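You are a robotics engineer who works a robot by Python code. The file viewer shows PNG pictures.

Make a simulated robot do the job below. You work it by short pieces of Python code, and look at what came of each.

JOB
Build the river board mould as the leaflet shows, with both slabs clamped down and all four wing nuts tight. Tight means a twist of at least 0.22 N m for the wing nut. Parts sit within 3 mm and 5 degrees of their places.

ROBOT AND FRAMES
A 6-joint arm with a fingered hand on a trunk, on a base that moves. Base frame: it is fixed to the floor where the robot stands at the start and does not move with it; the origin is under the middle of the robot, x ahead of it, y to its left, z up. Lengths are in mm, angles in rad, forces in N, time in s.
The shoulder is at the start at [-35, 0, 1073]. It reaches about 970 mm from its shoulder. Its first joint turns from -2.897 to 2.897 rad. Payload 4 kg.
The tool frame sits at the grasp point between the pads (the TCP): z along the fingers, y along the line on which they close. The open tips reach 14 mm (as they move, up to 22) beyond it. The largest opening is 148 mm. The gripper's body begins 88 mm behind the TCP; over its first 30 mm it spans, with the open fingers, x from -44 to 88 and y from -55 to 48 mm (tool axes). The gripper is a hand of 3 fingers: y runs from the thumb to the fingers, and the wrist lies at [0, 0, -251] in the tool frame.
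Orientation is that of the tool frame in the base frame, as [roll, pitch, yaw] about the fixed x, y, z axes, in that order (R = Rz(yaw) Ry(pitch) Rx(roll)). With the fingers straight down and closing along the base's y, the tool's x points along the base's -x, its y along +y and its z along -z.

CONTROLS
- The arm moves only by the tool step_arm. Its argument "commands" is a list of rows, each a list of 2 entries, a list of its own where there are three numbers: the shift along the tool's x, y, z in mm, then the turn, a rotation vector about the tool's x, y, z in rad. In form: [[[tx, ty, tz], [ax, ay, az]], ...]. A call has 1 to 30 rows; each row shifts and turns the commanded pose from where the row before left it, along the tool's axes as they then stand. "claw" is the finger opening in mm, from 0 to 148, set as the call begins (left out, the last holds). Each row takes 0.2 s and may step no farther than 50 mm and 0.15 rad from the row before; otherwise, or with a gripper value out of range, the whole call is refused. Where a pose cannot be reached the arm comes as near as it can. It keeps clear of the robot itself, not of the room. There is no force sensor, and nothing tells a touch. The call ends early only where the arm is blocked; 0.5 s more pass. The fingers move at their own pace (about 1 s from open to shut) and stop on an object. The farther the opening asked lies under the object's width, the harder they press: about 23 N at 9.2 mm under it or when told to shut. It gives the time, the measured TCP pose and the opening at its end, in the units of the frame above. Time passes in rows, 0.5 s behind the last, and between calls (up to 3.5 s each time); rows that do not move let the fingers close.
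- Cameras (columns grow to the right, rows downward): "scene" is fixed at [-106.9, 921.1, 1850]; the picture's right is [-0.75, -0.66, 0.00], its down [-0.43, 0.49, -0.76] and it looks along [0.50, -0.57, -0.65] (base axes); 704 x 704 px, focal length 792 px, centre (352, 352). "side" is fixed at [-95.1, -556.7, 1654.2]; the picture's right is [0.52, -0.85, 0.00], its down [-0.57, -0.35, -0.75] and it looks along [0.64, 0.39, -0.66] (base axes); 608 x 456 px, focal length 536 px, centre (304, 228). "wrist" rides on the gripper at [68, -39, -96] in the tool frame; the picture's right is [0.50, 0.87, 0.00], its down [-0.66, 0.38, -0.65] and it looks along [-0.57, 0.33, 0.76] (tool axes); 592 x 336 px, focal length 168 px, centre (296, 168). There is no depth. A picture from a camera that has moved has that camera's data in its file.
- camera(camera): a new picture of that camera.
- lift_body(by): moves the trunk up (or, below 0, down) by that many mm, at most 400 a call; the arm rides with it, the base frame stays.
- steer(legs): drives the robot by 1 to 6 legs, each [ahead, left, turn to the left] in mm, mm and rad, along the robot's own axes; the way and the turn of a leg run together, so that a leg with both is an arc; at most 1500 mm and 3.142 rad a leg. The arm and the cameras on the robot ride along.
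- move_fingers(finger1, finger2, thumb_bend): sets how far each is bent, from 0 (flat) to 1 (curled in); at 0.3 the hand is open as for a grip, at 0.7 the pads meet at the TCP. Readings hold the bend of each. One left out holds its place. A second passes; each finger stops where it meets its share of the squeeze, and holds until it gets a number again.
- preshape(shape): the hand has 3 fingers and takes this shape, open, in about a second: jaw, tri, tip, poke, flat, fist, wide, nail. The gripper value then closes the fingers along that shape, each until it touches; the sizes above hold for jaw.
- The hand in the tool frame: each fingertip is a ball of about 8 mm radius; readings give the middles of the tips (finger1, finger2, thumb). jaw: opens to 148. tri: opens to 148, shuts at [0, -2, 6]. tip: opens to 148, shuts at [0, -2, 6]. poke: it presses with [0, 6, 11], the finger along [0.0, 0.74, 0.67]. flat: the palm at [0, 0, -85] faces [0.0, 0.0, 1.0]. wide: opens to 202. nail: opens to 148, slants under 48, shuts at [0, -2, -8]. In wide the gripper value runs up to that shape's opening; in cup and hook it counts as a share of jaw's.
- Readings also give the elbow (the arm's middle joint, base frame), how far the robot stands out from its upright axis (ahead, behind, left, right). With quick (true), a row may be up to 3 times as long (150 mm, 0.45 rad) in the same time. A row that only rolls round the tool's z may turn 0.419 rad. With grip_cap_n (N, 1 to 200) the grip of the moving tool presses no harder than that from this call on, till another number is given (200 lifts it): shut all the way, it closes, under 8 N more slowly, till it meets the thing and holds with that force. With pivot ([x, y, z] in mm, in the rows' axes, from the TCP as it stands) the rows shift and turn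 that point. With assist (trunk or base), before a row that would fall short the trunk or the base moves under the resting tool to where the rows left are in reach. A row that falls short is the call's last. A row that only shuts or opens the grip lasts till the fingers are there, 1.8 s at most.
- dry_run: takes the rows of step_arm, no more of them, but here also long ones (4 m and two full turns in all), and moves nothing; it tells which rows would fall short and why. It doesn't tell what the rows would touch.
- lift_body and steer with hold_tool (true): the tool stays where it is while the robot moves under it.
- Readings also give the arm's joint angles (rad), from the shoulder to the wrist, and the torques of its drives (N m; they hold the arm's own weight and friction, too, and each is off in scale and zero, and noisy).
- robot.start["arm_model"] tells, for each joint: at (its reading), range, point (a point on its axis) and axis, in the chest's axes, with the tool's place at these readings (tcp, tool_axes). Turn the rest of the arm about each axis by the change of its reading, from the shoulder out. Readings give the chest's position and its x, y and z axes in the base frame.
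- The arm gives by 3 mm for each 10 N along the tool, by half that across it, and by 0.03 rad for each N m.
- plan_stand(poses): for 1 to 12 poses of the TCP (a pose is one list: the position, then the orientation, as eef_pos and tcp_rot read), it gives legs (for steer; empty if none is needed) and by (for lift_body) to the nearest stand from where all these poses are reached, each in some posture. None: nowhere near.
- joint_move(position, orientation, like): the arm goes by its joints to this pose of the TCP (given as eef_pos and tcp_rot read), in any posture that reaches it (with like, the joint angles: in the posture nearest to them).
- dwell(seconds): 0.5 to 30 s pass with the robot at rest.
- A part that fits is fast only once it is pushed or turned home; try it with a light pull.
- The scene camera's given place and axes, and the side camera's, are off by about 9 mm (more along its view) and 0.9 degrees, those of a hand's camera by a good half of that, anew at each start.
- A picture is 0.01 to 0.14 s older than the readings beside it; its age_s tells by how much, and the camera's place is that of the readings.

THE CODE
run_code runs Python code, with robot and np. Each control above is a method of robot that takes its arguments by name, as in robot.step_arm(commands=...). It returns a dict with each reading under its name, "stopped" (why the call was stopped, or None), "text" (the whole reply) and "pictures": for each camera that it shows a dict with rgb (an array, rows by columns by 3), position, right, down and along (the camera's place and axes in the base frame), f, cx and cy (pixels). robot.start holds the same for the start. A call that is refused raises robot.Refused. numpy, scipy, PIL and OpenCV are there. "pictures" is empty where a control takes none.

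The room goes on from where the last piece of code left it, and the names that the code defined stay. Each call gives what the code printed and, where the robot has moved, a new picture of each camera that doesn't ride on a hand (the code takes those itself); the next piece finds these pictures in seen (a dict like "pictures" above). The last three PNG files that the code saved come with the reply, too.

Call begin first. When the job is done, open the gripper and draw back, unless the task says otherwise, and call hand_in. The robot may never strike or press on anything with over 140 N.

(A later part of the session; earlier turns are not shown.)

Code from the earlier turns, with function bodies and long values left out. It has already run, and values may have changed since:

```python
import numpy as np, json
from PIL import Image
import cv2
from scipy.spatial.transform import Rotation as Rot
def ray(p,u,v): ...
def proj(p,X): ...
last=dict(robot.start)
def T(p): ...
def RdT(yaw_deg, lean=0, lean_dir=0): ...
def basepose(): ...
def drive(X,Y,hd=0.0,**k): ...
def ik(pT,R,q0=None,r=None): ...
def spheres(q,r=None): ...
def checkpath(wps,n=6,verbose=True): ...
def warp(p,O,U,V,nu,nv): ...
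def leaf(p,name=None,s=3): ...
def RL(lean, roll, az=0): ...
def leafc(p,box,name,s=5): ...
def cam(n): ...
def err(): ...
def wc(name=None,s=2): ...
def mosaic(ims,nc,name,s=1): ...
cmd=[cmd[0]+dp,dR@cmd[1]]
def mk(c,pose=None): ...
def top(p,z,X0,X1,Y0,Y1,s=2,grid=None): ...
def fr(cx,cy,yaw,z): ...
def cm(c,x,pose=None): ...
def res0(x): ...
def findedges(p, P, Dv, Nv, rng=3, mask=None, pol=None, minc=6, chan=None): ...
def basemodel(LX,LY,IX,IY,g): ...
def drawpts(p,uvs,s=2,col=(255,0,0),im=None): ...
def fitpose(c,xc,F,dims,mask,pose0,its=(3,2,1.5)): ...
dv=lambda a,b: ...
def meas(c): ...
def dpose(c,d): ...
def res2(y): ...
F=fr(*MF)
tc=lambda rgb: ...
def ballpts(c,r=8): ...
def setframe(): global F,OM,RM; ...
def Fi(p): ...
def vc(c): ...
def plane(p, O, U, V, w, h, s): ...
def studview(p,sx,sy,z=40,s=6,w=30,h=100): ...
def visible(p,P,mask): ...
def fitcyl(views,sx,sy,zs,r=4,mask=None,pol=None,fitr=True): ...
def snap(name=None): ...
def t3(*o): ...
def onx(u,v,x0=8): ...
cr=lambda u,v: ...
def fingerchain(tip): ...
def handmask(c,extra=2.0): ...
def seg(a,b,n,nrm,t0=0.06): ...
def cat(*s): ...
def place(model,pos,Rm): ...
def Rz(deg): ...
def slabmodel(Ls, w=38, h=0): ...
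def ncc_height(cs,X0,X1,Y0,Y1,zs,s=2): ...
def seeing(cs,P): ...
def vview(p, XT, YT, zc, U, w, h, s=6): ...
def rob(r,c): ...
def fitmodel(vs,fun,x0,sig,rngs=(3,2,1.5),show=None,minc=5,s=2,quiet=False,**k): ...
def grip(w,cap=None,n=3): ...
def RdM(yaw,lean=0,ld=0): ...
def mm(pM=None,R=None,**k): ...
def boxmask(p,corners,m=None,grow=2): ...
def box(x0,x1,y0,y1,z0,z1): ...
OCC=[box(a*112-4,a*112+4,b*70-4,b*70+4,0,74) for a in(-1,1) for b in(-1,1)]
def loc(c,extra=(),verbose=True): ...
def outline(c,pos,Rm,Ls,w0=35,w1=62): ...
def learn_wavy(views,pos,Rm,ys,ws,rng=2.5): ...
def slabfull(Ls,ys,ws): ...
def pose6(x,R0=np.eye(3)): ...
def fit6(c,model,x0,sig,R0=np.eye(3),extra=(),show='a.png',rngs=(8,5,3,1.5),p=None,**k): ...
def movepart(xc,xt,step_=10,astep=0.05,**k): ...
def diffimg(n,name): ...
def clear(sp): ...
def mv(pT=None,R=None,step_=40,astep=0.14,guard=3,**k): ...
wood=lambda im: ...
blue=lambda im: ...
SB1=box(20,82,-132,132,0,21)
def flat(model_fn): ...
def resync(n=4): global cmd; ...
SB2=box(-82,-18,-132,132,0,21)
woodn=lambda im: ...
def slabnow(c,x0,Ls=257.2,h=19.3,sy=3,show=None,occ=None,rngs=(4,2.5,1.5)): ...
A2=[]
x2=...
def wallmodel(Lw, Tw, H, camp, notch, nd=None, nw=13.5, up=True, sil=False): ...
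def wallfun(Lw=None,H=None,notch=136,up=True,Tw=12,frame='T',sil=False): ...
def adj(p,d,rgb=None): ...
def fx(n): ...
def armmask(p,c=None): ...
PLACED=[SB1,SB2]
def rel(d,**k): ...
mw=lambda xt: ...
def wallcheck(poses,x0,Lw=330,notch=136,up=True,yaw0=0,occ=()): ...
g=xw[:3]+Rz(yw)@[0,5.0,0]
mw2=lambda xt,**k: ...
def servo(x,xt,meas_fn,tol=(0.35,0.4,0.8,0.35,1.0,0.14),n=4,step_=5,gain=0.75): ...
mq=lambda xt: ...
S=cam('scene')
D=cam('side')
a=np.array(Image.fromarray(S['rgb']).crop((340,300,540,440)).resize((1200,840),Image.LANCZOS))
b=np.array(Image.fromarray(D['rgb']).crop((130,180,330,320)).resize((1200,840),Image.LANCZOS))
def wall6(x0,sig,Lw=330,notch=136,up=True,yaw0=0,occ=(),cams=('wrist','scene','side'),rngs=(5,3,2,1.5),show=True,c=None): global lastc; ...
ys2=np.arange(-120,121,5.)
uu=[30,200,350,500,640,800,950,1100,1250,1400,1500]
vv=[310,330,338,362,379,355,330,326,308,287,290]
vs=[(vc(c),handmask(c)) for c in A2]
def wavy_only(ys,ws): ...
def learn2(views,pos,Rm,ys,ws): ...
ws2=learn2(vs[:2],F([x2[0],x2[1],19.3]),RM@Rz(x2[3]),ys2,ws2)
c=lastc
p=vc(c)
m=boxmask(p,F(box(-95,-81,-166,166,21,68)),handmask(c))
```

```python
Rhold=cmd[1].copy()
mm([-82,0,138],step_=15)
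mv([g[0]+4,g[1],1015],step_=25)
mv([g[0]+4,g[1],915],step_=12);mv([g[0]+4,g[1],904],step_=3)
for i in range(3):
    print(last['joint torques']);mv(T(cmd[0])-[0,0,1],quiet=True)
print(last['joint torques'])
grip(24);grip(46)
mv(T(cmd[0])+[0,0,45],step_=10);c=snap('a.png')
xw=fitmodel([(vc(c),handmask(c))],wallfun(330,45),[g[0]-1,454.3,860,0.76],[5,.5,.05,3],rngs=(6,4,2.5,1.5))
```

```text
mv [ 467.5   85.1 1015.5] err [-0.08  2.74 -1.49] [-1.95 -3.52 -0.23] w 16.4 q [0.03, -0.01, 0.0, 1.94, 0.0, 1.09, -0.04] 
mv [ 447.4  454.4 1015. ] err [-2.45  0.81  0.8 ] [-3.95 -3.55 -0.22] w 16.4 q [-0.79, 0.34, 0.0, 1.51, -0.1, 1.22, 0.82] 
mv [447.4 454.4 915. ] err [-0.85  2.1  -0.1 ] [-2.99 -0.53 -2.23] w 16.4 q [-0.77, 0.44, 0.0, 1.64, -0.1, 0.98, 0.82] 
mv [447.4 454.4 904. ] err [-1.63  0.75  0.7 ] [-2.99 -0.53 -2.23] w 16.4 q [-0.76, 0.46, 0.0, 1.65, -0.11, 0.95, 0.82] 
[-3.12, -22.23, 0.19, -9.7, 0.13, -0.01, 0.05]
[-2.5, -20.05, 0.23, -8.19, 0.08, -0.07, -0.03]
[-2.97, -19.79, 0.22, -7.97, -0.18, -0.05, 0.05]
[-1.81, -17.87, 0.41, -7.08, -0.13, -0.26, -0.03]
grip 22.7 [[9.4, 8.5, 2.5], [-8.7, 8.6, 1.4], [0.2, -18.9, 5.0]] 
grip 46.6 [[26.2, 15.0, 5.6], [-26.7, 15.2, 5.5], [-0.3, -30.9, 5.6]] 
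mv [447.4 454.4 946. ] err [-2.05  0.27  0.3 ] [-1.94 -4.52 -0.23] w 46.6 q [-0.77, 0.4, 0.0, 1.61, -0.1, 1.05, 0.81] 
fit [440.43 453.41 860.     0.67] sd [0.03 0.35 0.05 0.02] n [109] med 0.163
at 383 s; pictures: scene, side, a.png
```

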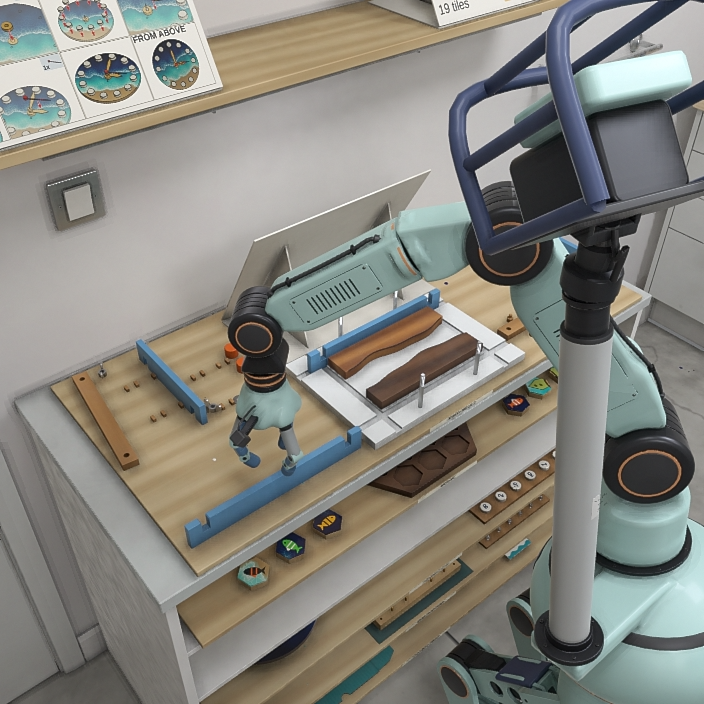

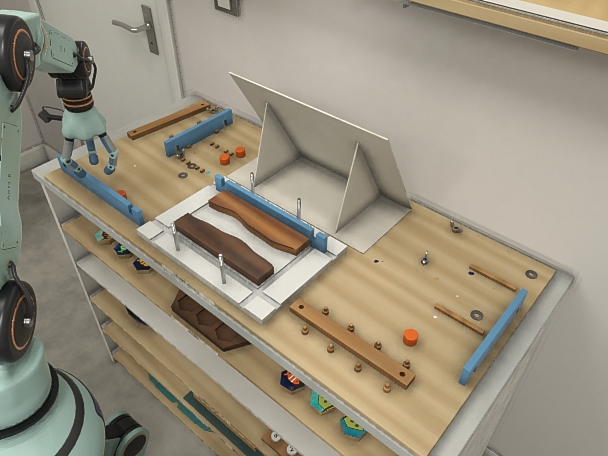

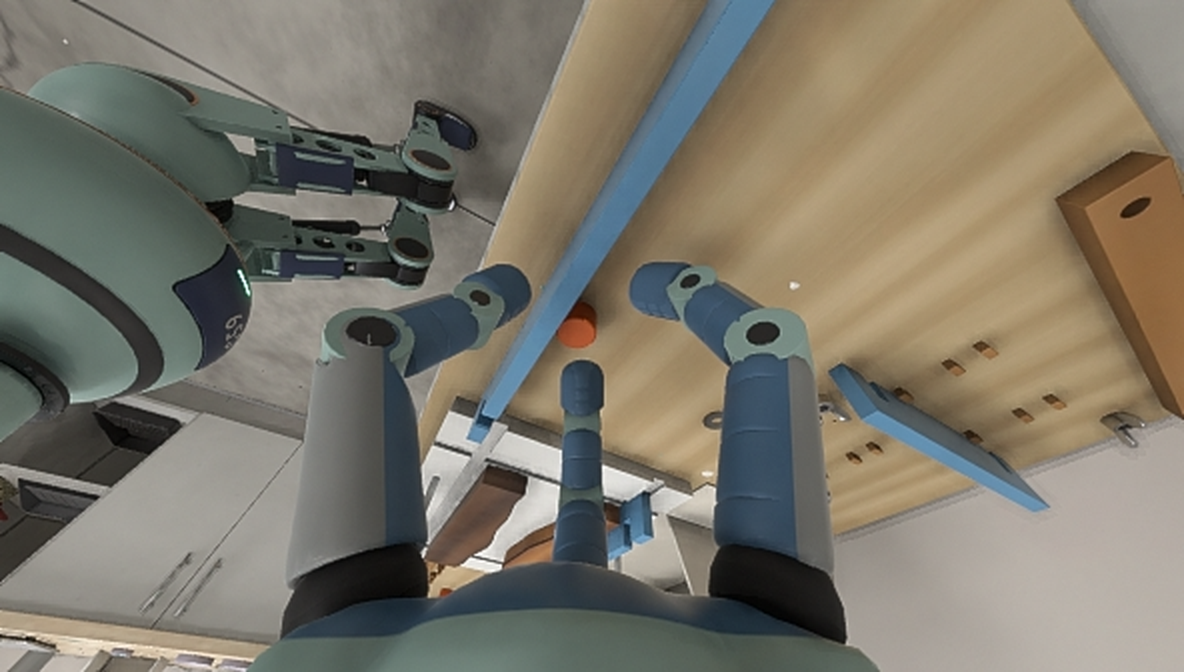

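```python
mv([450,440,1010],RdT(-90),claw=128)
mm([-45,-22.5,125],RdM(-90))
mm([-45,-22.5,18],step_=12);print(last['fingertips'])
x2=slabnow(snap(),[-75.6,0.3,19.3,180],occ=PLACED,show='a.png')
for px in (-50,-52,-53,-54,-54.7,-55.4,-56,-56.6):
    mm([px,-22.5,18],step_=2,quiet=True);x2=slabnow(snap(),x2,occ=PLACED)
    a=np.radians(x2[3]-180)
    if x2[0]-abs(a)*128<-78.1: break
```

```text
mv [ 450.  440. 1010.] err [-2.51  0.19 -0.4 ] [ 0.01 -2.59  3.98] w 118.1 q [-0.79, 0.29, 0.0, 1.6, -0.14, 1.13, 0.84] 
mv [ 504.8   63.1 1002.5] err [-0.75  1.6  -1.29] [ 1.99  0.62 -1.23] w 128.1 q [0.09, 0.06, 0.0, 1.88, 0.02, 1.02, -0.1] 
mv [504.8  63.1 895.5] err [ 0.33  0.67 -1.99] [-0.98 -1.6  -4.23] w 128.1 q [0.08, 0.23, 0.0, 2.01, 0.02, 0.73, -0.1] 
[[62.2, 36.3, 5.5], [-61.9, 36.0, 5.7], [0.5, -71.9, 5.4]]
slab [-75.84   0.96  19.3  179.68] x at y=+128,-128 [-75.14 -76.55] tcp [-45.34 -21.04  16.93]
slab [-76.43   1.47  19.3  179.07] x at y=+128,-128 [-74.35 -78.51] tcp [-50.9  -20.78  16.44]
at 390 s; pictures: scene, side, a.png
```

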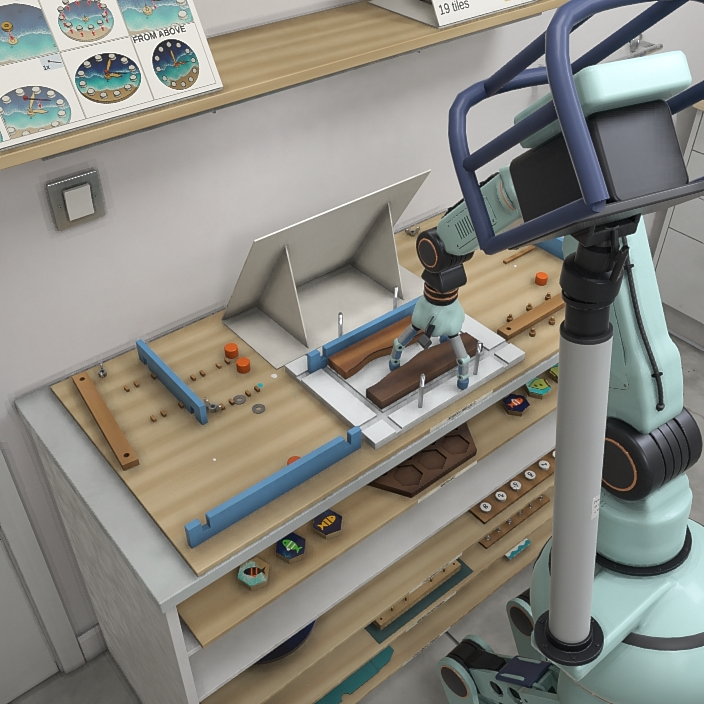

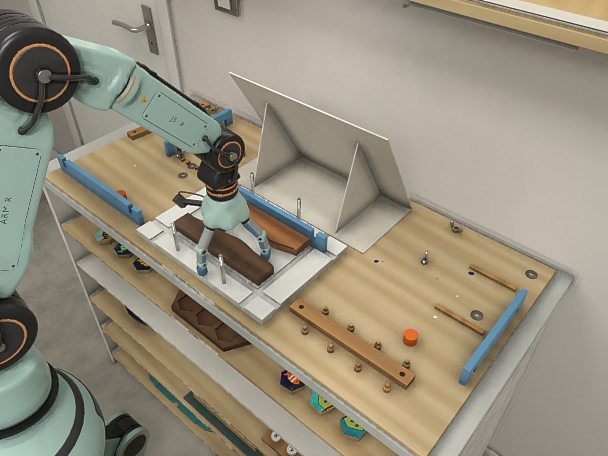

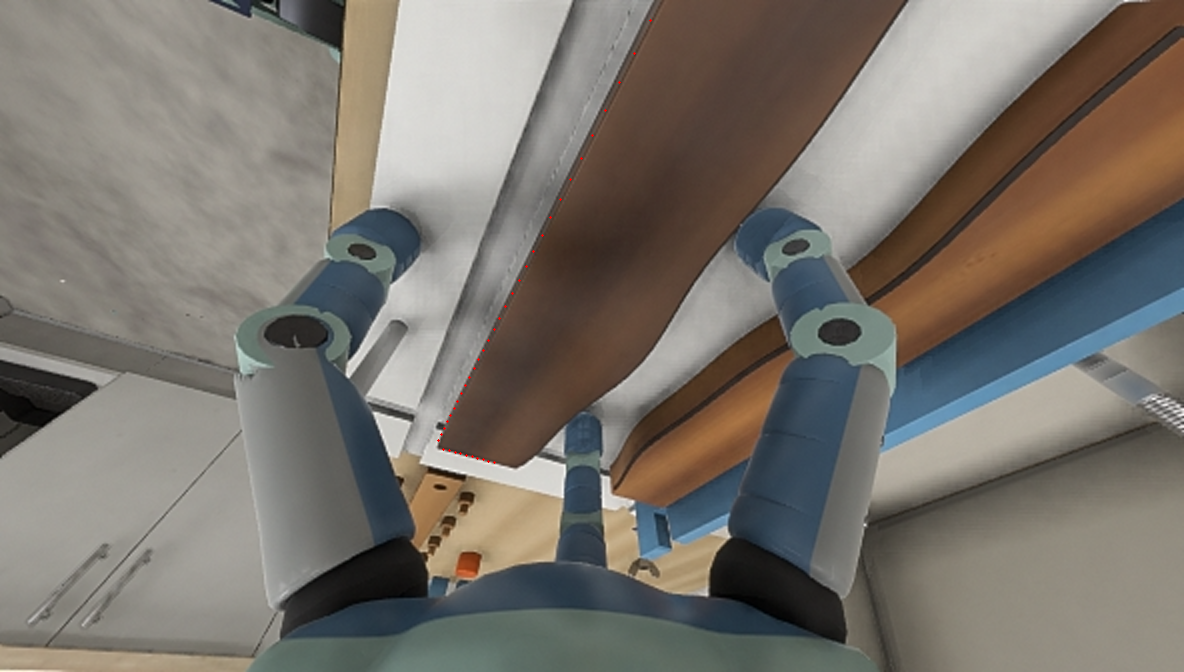

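```python
mm([-44,-22.5,18],step_=3,quiet=True)
mm([-39,-3.4,18],RdM(-84),step_=4,astep=0.03)
x2=slabnow(snap(),x2,occ=PLACED)
for px in np.arange(-42,-52,-0.9):
    mm([px,-3.4,18],step_=2,quiet=True);x2=slabnow(snap(),x2,occ=PLACED,show='a.png')
    a=np.radians(x2[3]-180)
    if x2[0]-a*128<-77.6: break
```

```text
mv [510.6  82.3 895.5] err [-2.16  1.24 -0.49] [-5.89 -1.3   2.05] w 128.1 q [0.04, 0.23, 0.0, 1.99, 0.0, 0.74, -0.15] 
slab [-76.37   0.8   19.3  179.23] x at y=+128,-128 [-74.66 -78.08] tcp [-40.49  -3.8   17.33]
slab [-76.52   0.81  19.3  179.12] x at y=+128,-128 [-74.56 -78.48] tcp [-43.14  -3.8   17.17]
slab [-76.7    0.83  19.3  179.  ] x at y=+128,-128 [-74.46 -78.93] tcp [-44.27  -4.    17.21]
slab [-76.71   0.76  19.3  178.93] x at y=+128,-128 [-74.32 -79.09] tcp [-45.37  -4.12  17.12]
slab [-76.91   0.88  19.3  178.89] x at y=+128,-128 [-74.44 -79.38] tcp [-46.16  -3.6   17.11]
slab [-76.92   0.94  19.3  178.88] x at y=+128,-128 [-74.42 -79.42] tcp [-46.21  -3.54  17.1 ]
slab [-76.84   0.82  19.3  178.85] x at y=+128,-128 [-74.27 -79.4 ] tcp [-47.52  -3.51  17.12]
slab [-76.9    0.88  19.3  178.88] x at y=+128,-128 [-74.39 -79.41] tcp [-48.17  -4.14  17.04]
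slab [-77.72   0.53  19.3  179.28] x at y=+128,-128 [-76.11 -79.34] tcp [-49.69  -4.46  17.09]
slab [-78.18   0.36  19.3  179.65] x at y=+128,-128 [-77.4  -78.97] tcp [-50.43  -3.81  17.03]
slab [-79.59  -0.01  19.3  180.7 ] x at y=+128,-128 [-81.16 -78.02] tcp [-50.36  -3.87  16.07]
at 397 s; pictures: scene, side, a.png
```

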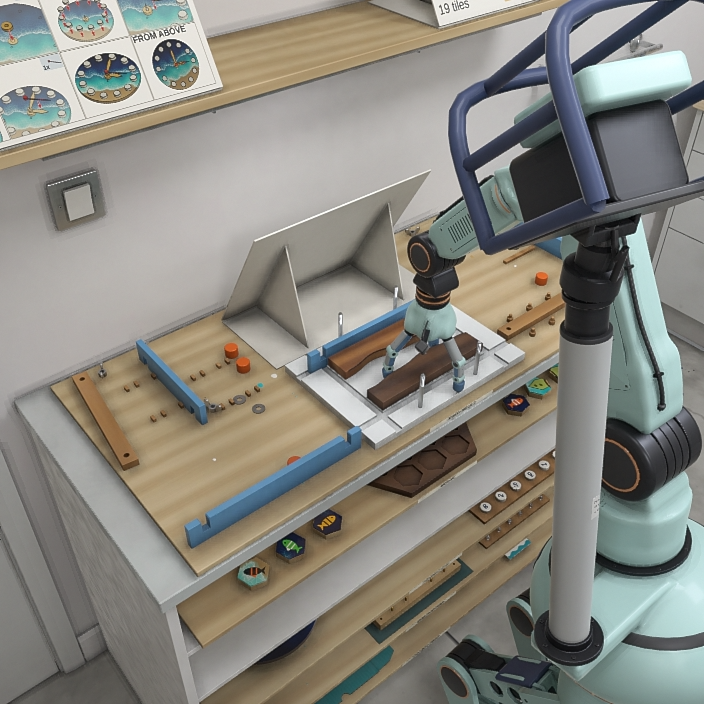

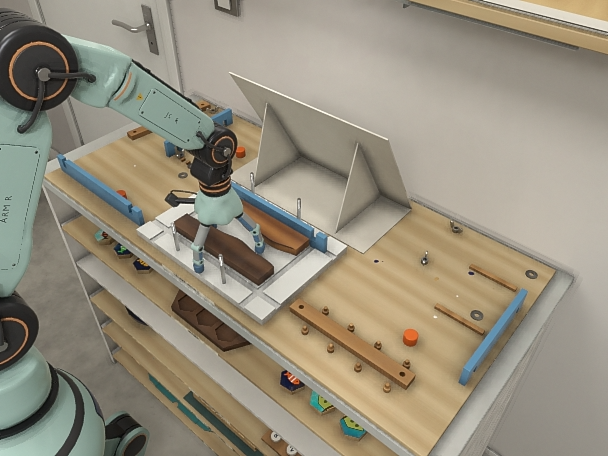

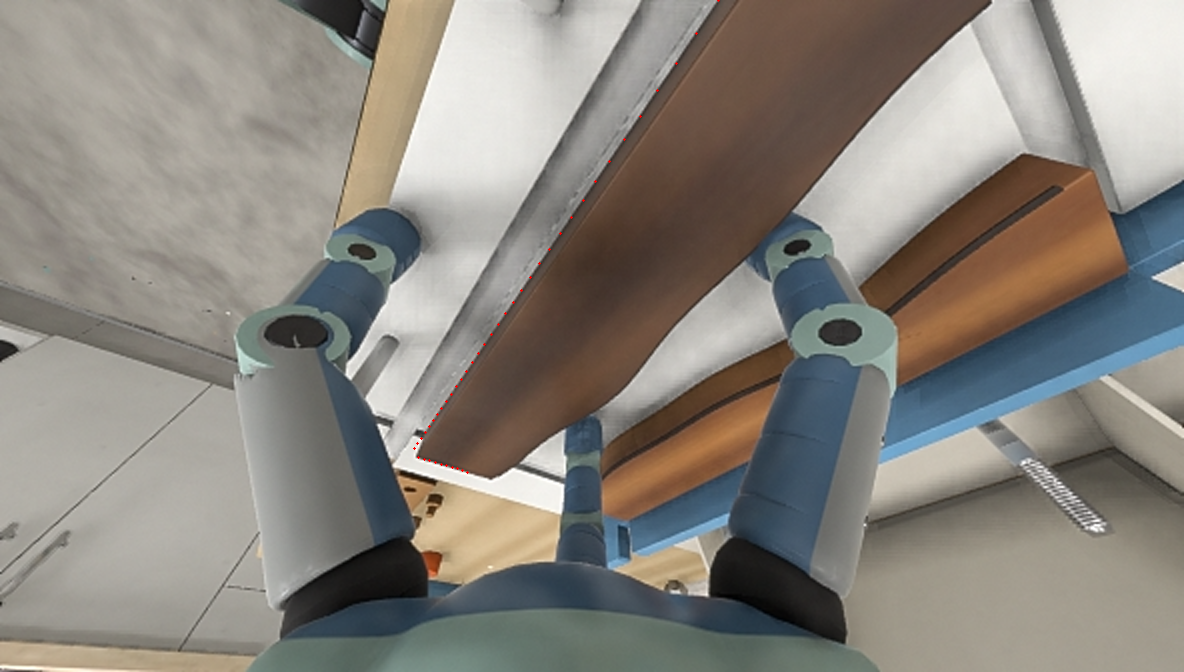

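```python
mm([-44,-3.4,18],step_=3,quiet=True);mm([-44,-3.4,100],step_=15,quiet=True)
def slabsil(Ls,camp,h=19.3,w=38):
    z=-h if camp[0]>0 else 0;S=[seg([0,-Ls/2,z],[0,Ls/2,z],40,[1,0,0],0.03)]
    for e in(-1,1):
        z=-h if e*camp[1]>Ls/2 else 0;S.append(seg([0,e*Ls/2,z],[-w,e*Ls/2,z],10,[0,e,0],0.12))
    return cat(*S)
def slabcheck(poses,x0,Ls=257.4,show='a.png'):
    vs=[];mods={}
    for px,py,pz,yaw in poses:
        mm([px,py,pz],RdM(yaw),quiet=True,claw=148);c=snap();p=loc(c,PLACED,verbose=False);vs.append((p,handmask(c)))
        mods[id(p)]=slabsil(Ls,(p['position']-F([x0[0],x0[1],19.3]))@RM@Rz(x0[3]))
    out=[]
    for v in [[q] for q in vs]+[vs]:
        x=fitmodel(v,lambda x,p:place(mods[id(p)],F(x[:3]),RM@Rz(x[3])),[x0[0],x0[1],19.3,x0[3]],[3,3,.01,1],chan=woodn,pol=-1,quiet=True,show=show if len(v)>1 else None,rngs=(4,2.5,1.5),minc=3,s=1)
        a=np.radians((x[3]+90)%180-90);print('slab',x,'x at y=+128,-128',np.round([x[0]-a*128,x[0]+a*128],2))
    return x
x2=slabcheck([(-50,-50,100,50),(-50,0,100,-30),(-50,50,100,-130),(-60,0,100,-200)],[-78,0,19.3,180])
```

```text
slab [-76.13   0.7   19.3  180.55] x at y=+128,-128 [-77.35 -74.91]
slab [-75.68   0.03  19.3  180.63] x at y=+128,-128 [-77.09 -74.27]
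slab [-76.31  -0.5   19.3  180.88] x at y=+128,-128 [-78.28 -74.34]
slab [-77.21  -0.06  19.3  180.82] x at y=+128,-128 [-79.03 -75.39]
slab [-76.19  -0.37  19.31 180.7 ] x at y=+128,-128 [-77.77 -74.62]
at 411 s; pictures: scene, side, a.png
```

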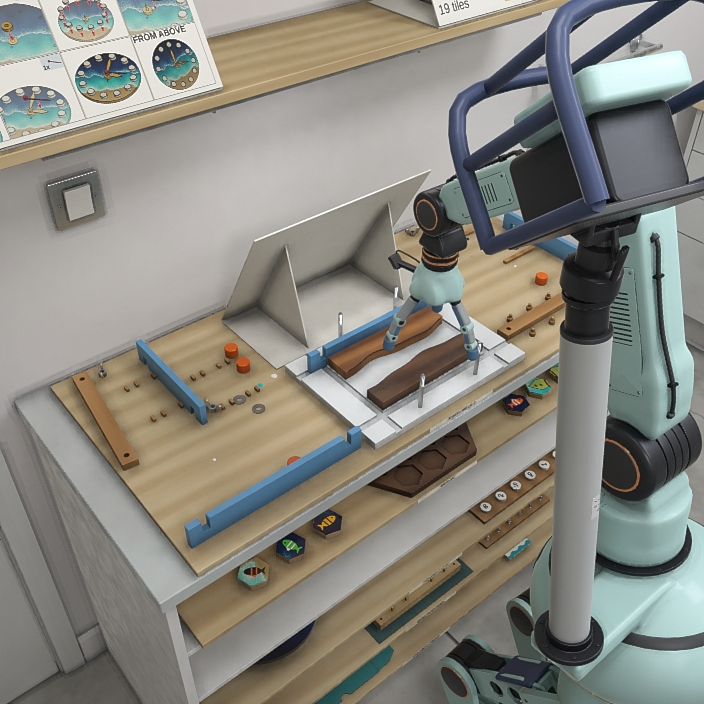

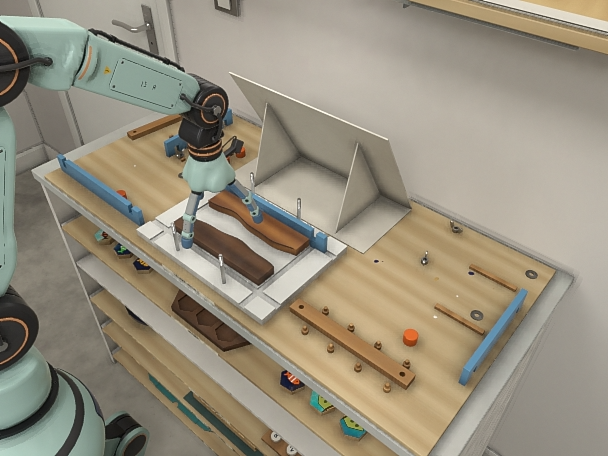

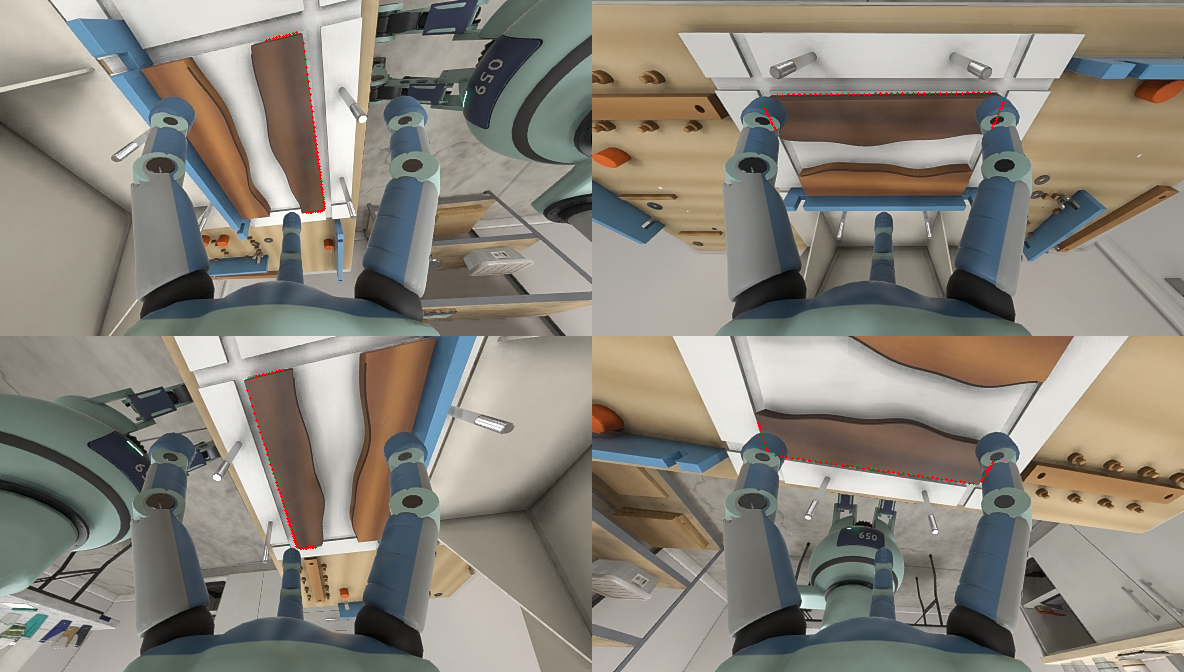

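```python
def mtop(p,z,x0,x1,y0,y1,sx=8,sy=4,grid=(5,20)):
    im=warp(p,F([x1,y1,z]),RM@[0,-1,0]/sy,RM@[-1,0,0]/sx,int((y1-y0)*sy),int((x1-x0)*sx)).copy()
    if grid:
        for X in np.arange(np.ceil(x0/grid[0])*grid[0],x1,grid[0]):
            v=int((x1-X)*sx)
            if 0<=v<im.shape[0]: im[v,::12]=(255,0,0);cv2.putText(im,'%g'%X,(2,v-2),0,0.4,(255,0,0),1)
        for Y in np.arange(np.ceil(y0/grid[1])*grid[1],y1,grid[1]):
            u=int((y1-Y)*sy)
            if 0<=u<im.shape[1]: im[::12,u]=(255,0,0);cv2.putText(im,'%g'%Y,(u+2,12),0,0.4,(255,0,0),1)
    return im
mm([-50,0,100],RdM(-120),quiet=True);mm([-30,0,110],RdM(-30),quiet=True);c=snap();p=loc(c,PLACED)
mm([-70,0,100],RdM(-30),quiet=True);c2=snap();p2=loc(c2,PLACED)
mosaic([mtop(p,0,-100,-65,-150,150,10,5),mtop(p2,0,-100,-65,-150,150,10,5)],1,'a.png')
for q,cc in ((p,c),(p2,c2)):
    md=seg([0,-125,-19.3],[0,125,-19.3],50,[1,0,0],0.01)
    x=fitmodel([(q,handmask(cc))],flat(lambda x:md),[-76.2,0,19.3,180.7],[3,.01,.01,1],pol=1,rngs=(2,1.5));a=np.radians(x[3]-180);print(x[0]-a*128,x[0]+a*128)
```

```text
loc d [ 0.13  0.33 -0.08  0.6   1.07 -0.56] tcp [-30.83  -1.03 108.37] tilt [2.63 2.43 4.29]
loc d [-0.17  0.23  0.27 -1.63 -2.64 -0.02] tcp [-71.3   -1.06  98.88] tilt [ 2.02 -1.88  2.43]
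fit [-76.42  -0.    19.3  180.7 ] sd [0.03 0.01 0.01 0.03] n [50] med 0.121
-77.99529193680542 -74.8535105435272
fit [-76.04   0.    19.3  180.77] sd [0.04 0.01 0.01 0.04] n [44] med 0.116
-77.75944310764514 -74.31539838258469
at 417 s; pictures: scene, side, a.png
```

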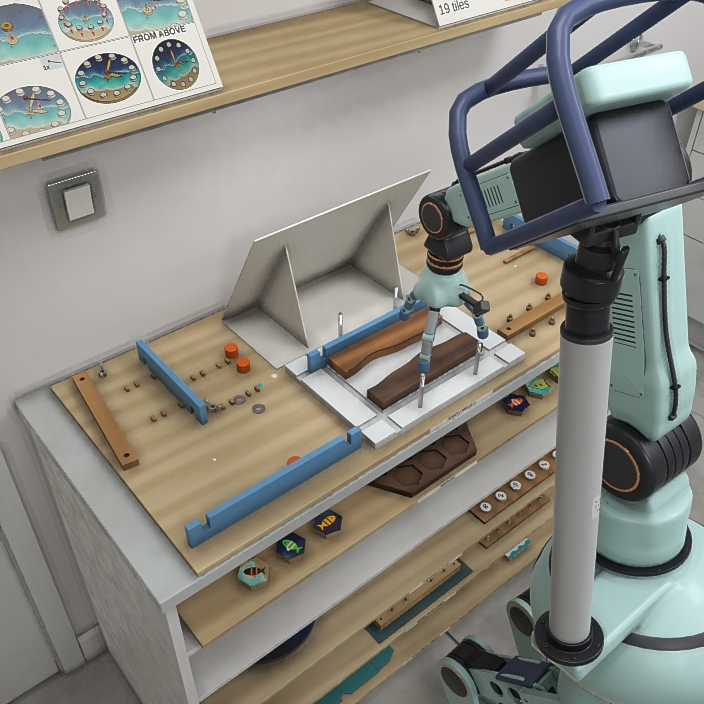

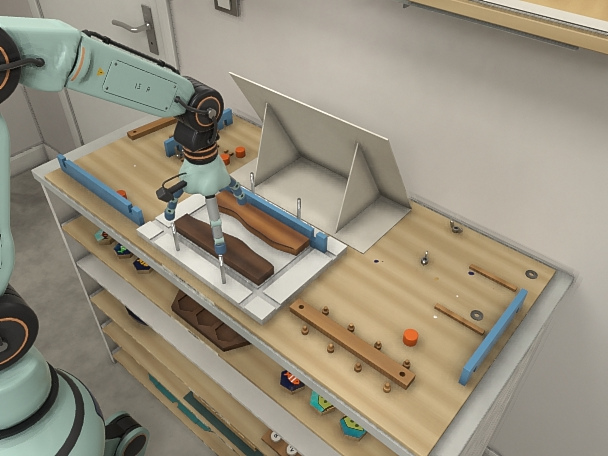

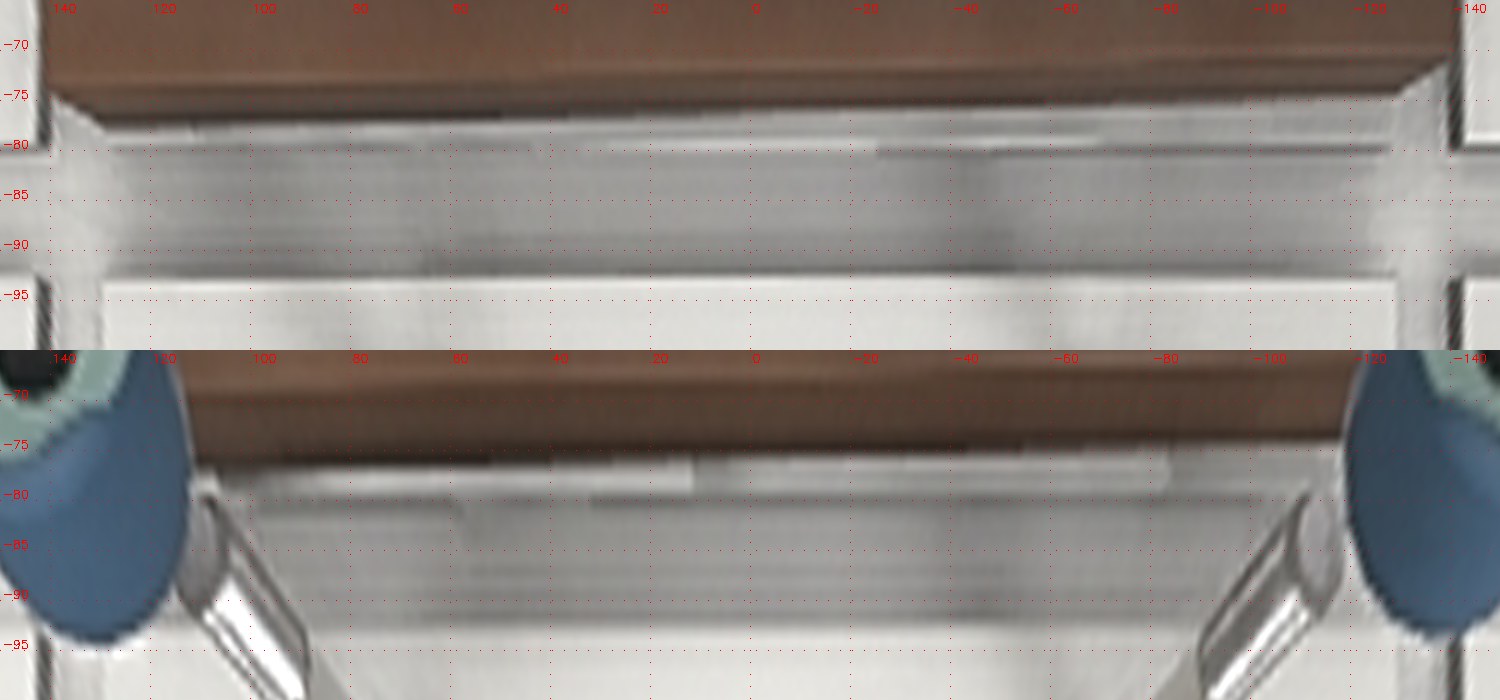

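```python
def tipsfor(w,nail=False):
    r=w/2+8;z=-8 if nail else 6
    return [[r*.866,r*.5,z],[-r*.866,r*.5,z],[0,-r,z]]
def handpts(pb,R,tips):
    out=[]
    for tip in tips:
        ch=fingerchain(tip)
        for i,(ra,rb) in enumerate(((8,9.5),(9.5,10),(11,12))):
            for t in np.linspace(0,1,7): out.append(np.r_[pb+R@(ch[i]*(1-t)+ch[i+1]*t),ra+(rb-ra)*t])
    return np.array(out)
def studclear(pM,R,w,nail=False):
    H=handpts(F(pM),R,tipsfor(w,nail));P=Fi(H[:,:3]);res=[]
    for a in(1,-1):
        for b in(1,-1):
            d=np.hypot(np.maximum(np.hypot(P[:,0]-112*a,P[:,1]-70*b)-4,0),np.maximum(P[:,2]-74,0))-H[:,3];res.append(round(float(d.min()),1))
    return res
print([studclear([x_,-50,z],RdM(-30),136) for x_ in(-82,-96) for z in (18,60)])
def foot(x0):
    c=snap();q=loc(c,PLACED,verbose=False);m=handmask(c)
    for b_ in OCC: m=boxmask(q,F(b_),m,grow=2)
    md=seg([0,-125,-19.3],[0,125,-19.3],70,[1,0,0],0.01)
    x=fitmodel([(q,m)],flat(lambda x:md),x0,[3,.01,.01,1],pol=1,rngs=(2.5,1.5),quiet=True,show='a.png');a=np.radians(x[3]-180);print('ends',np.round([x[0]-a*128,x[0]+a*128],2),'tcp',Fi(c['v'][0]));return x
mm([-82,-50,100],RdM(-30),claw=136);mm([-82,-50,18],step_=12)
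x2=foot([-76.2,0,19.3,180.7])
for px in (-86,-87.5,-88.3,-89.1,-89.9,-90.7,-91.5,-92.3,-93.1):
    mm([px,-50,18],step_=2,quiet=True);x2=foot(x2)
    if x2[0]+np.radians(x2[3]-180)*128<-77.7: break
```

```text
[[155.9, 107.7, 42.5, 12.1], [155.9, 107.7, 42.5, 30.2], [166.1, 121.5, 46.0, 13.2], [166.1, 121.5, 46.0, 34.2]]
mv [468.2  35.1 977.5] err [-0.91  1.95 -1.69] [5.96 1.26 3.56] w 133.8 q [0.17, 0.02, 0.0, 2.03, 0.04, 0.92, -1.25] 
mv [468.2  35.1 895.5] err [-0.75  1.06 -0.59] [2.47 3.21 3.57] w 133.8 q [0.17, 0.16, 0.0, 2.12, 0.05, 0.69, -1.26] 
ends [-77.32 -74.42] tcp [-84.   -51.17  16.04]
ends [-77.48 -74.18] tcp [-87.28 -51.59  17.58]
ends [-77.28 -74.51] tcp [-89.42 -51.34  17.72]
ends [-77.5  -74.36] tcp [-90.15 -50.87  17.69]
ends [-77.29 -74.34] tcp [-90.5  -51.87  16.52]
ends [-77.4  -74.29] tcp [-90.5  -51.9   16.52]
ends [-77.33 -75.24] tcp [-92.   -51.28  16.74]
ends [-77.12 -76.62] tcp [-92.87 -50.98  16.63]
ends [-79.33 -78.03] tcp [-94.03 -51.08  16.63]
at 424 s; pictures: scene, side, a.png
```

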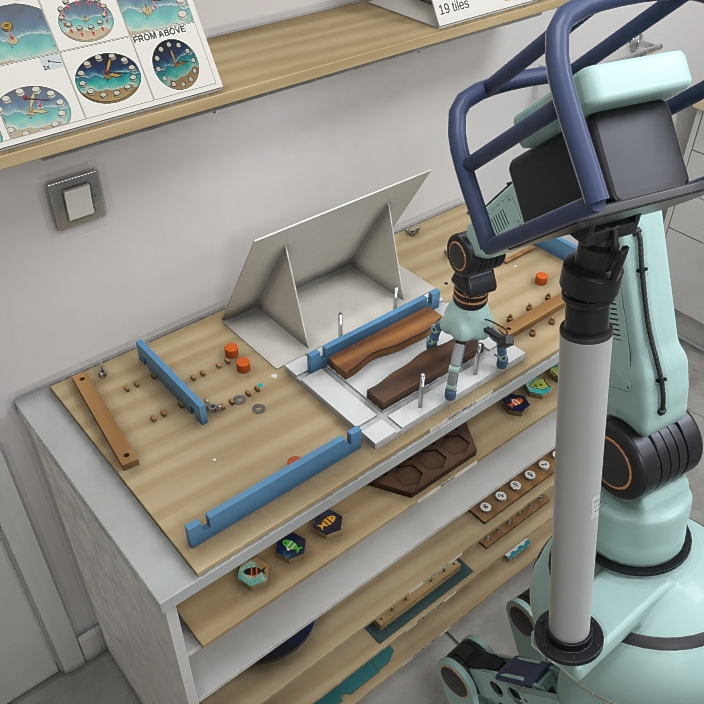

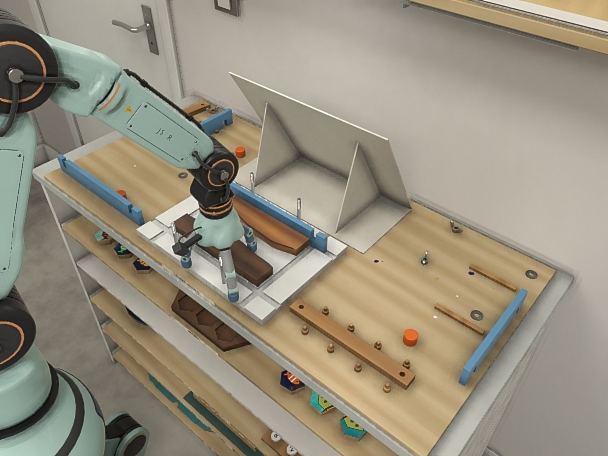

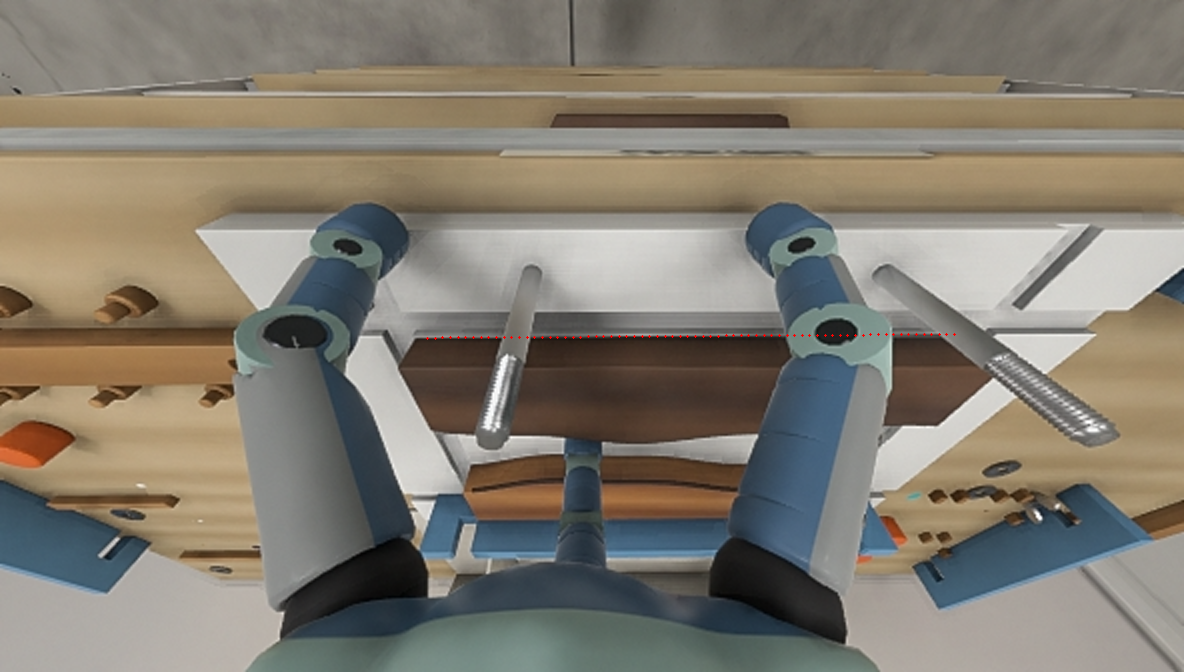

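```python
mm([-86,-50,18],step_=3,quiet=True);mm([-86,-50,100],step_=15,quiet=True)
mm([-10,0,110],RdM(-30),quiet=True,claw=148);x2=foot([-78,0,19.3,180]);c=snap();p=loc(c,PLACED)
mm([0,80,100],RdM(-120),quiet=True);cL=snap();pL=loc(cL,PLACED)
mm([0,-80,100],RdM(-20),quiet=True);mm([0,-80,100],RdM(50),quiet=True);cR=snap();pR=loc(cR,PLACED)
mosaic([mtop(p,0,-100,-65,-150,150,10,5)],1,'a.png')
mosaic([mtop(pL,0,-100,100,115,150,5,12,(20,5)),mtop(pR,0,-100,100,-150,-115,5,12,(20,5))],2,'b.png')
```

```text
ends [-78.13 -78.95] tcp [-11.12   0.25 109.06]
loc d [-0.73  0.06 -0.38 -0.21  0.68 -0.62] tcp [-11.14   0.22 109.06] tilt [0.55 3.06 2.06]
loc d [ 0.17  0.08 -0.05  0.96 -0.01  0.06] tcp [-1.29 80.   99.27] tilt [ 1.17 -3.98 -1.86]
loc d [ 0.26 -0.48  0.09 -0.29  2.53  0.63] tcp [ -0.85 -80.62  98.77] tilt [-0.84 -0.76  4.92]
at 436 s; pictures: scene, side, a.png, b.png
```

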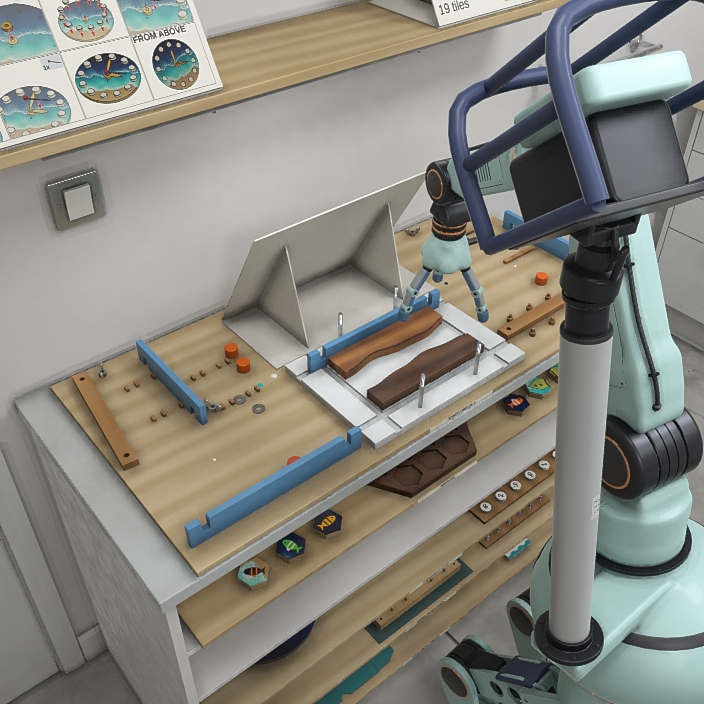

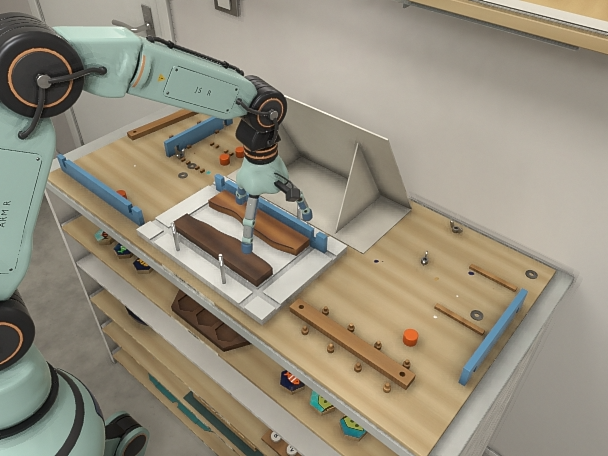

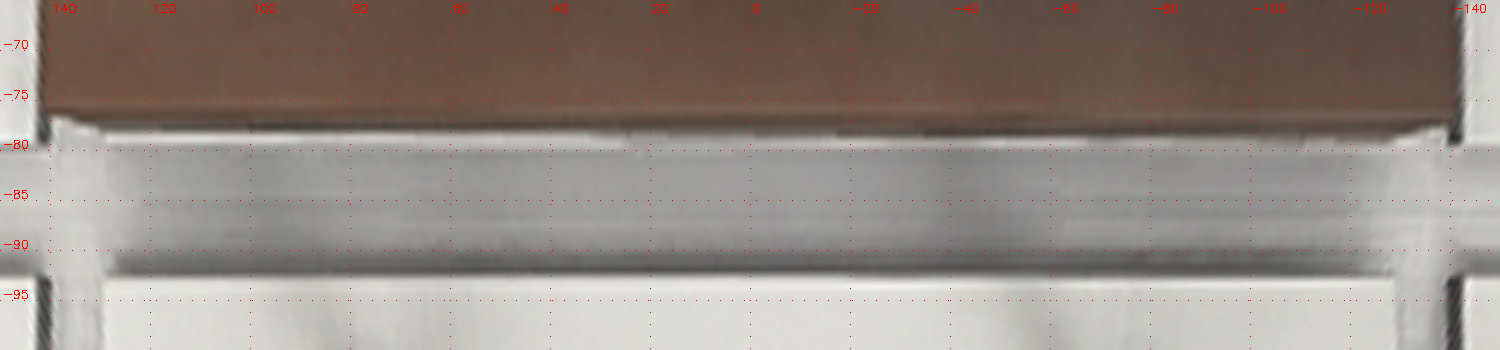

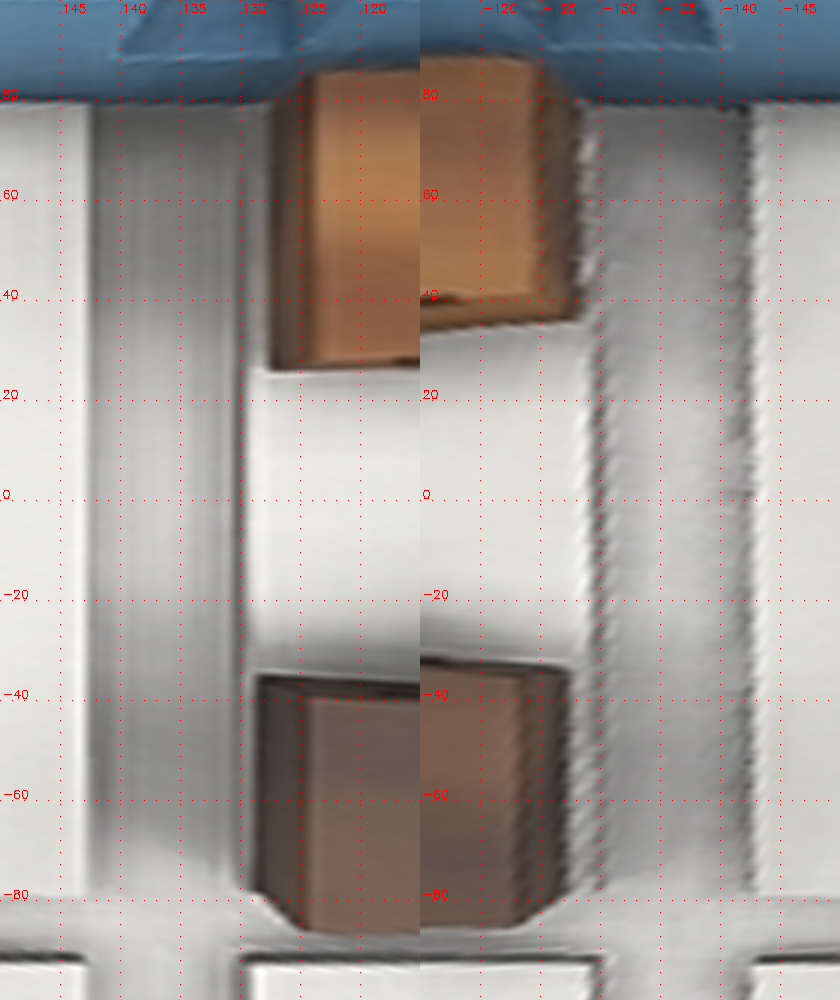

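```python
def tiltM(R,rx=0,ry=0): return RM@Rot.from_rotvec(np.radians([rx,ry,0])).as_matrix()@RM.T@R
mm([20,-20,110],RdM(-40),quiet=True,claw=44)
Rg=tiltM(RdM(-90),ry=3.0)
checkpath([(T(F([91.5,0,90])),Rg),(T(F([91.5,0,39])),Rg)])
mm([91.5,0,80],Rg);mm([91.5,0,39],step_=8)
c=snap();p=loc(c,PLACED);tp=Fi(c['v'][0])
rel([91.3-tp[0],-tp[1],0])
grip(11,20)
PLACED=[SB1,SB2]
xh=wall6([86.5,0,-5,0,0,0],[2,2,2,1,3,1],occ=[SB1],rngs=(3,2,1.5))
```

```text
[641.01  87.43 967.49] err 0.0 {'card': (40, 'hand-120'), 'wall': (223, 'hand-251'), 'shelf': (99, 'hand-251')} [0.02, 0.48, 0.0, 1.33, 0.0, 1.21, -0.03] cam [ 606.2   154.98 1065.4 ]
[641.01  87.43 916.49] err 0.0 {'card': (34, 'hand-251'), 'wall': (223, 'hand-251'), 'shelf': (107, 'hand-251')} [0.02, 0.53, 0.0, 1.39, 0.0, 1.09, -0.03] cam [ 606.2   154.98 1014.4 ]
mv [641.   87.4 957.5] err [-0.21  0.04 -1.09] [1.   0.25 0.77] w 43.9 q [0.02, 0.48, 0.0, 1.35, 0.0, 1.18, -0.03] 
mv [641.   87.4 916.5] err [-1.03  0.1  -0.79] [ 2.03 -1.74  4.77] w 43.9 q [0.02, 0.52, 0.0, 1.4, 0.0, 1.09, -0.04] 
loc d [ 0.61 -0.17  0.1  -0.23  1.06 -1.15] tcp [90.88  0.2  38.63] tilt [ 1.18 -1.35  3.67]
grip 18.0 [[5.8, 5.4, 1.6], [-6.1, 5.4, 1.7], [-0.1, -15.9, 4.9]] 
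fit [87.84  0.72 -4.9  -0.12 -2.5  -0.16] sd [0.24 0.12 0.09 0.05 0.31 0.03] n [43, 86, 80] med 0.09
  bottom ends [[88.31, 165.72, -5.24], [87.37, -164.28, -4.56]] in hand [ 0.24 -1.07 43.62] [   0.31   -8.32 -179.42]
at 445 s; pictures: scene, side, a.png
```

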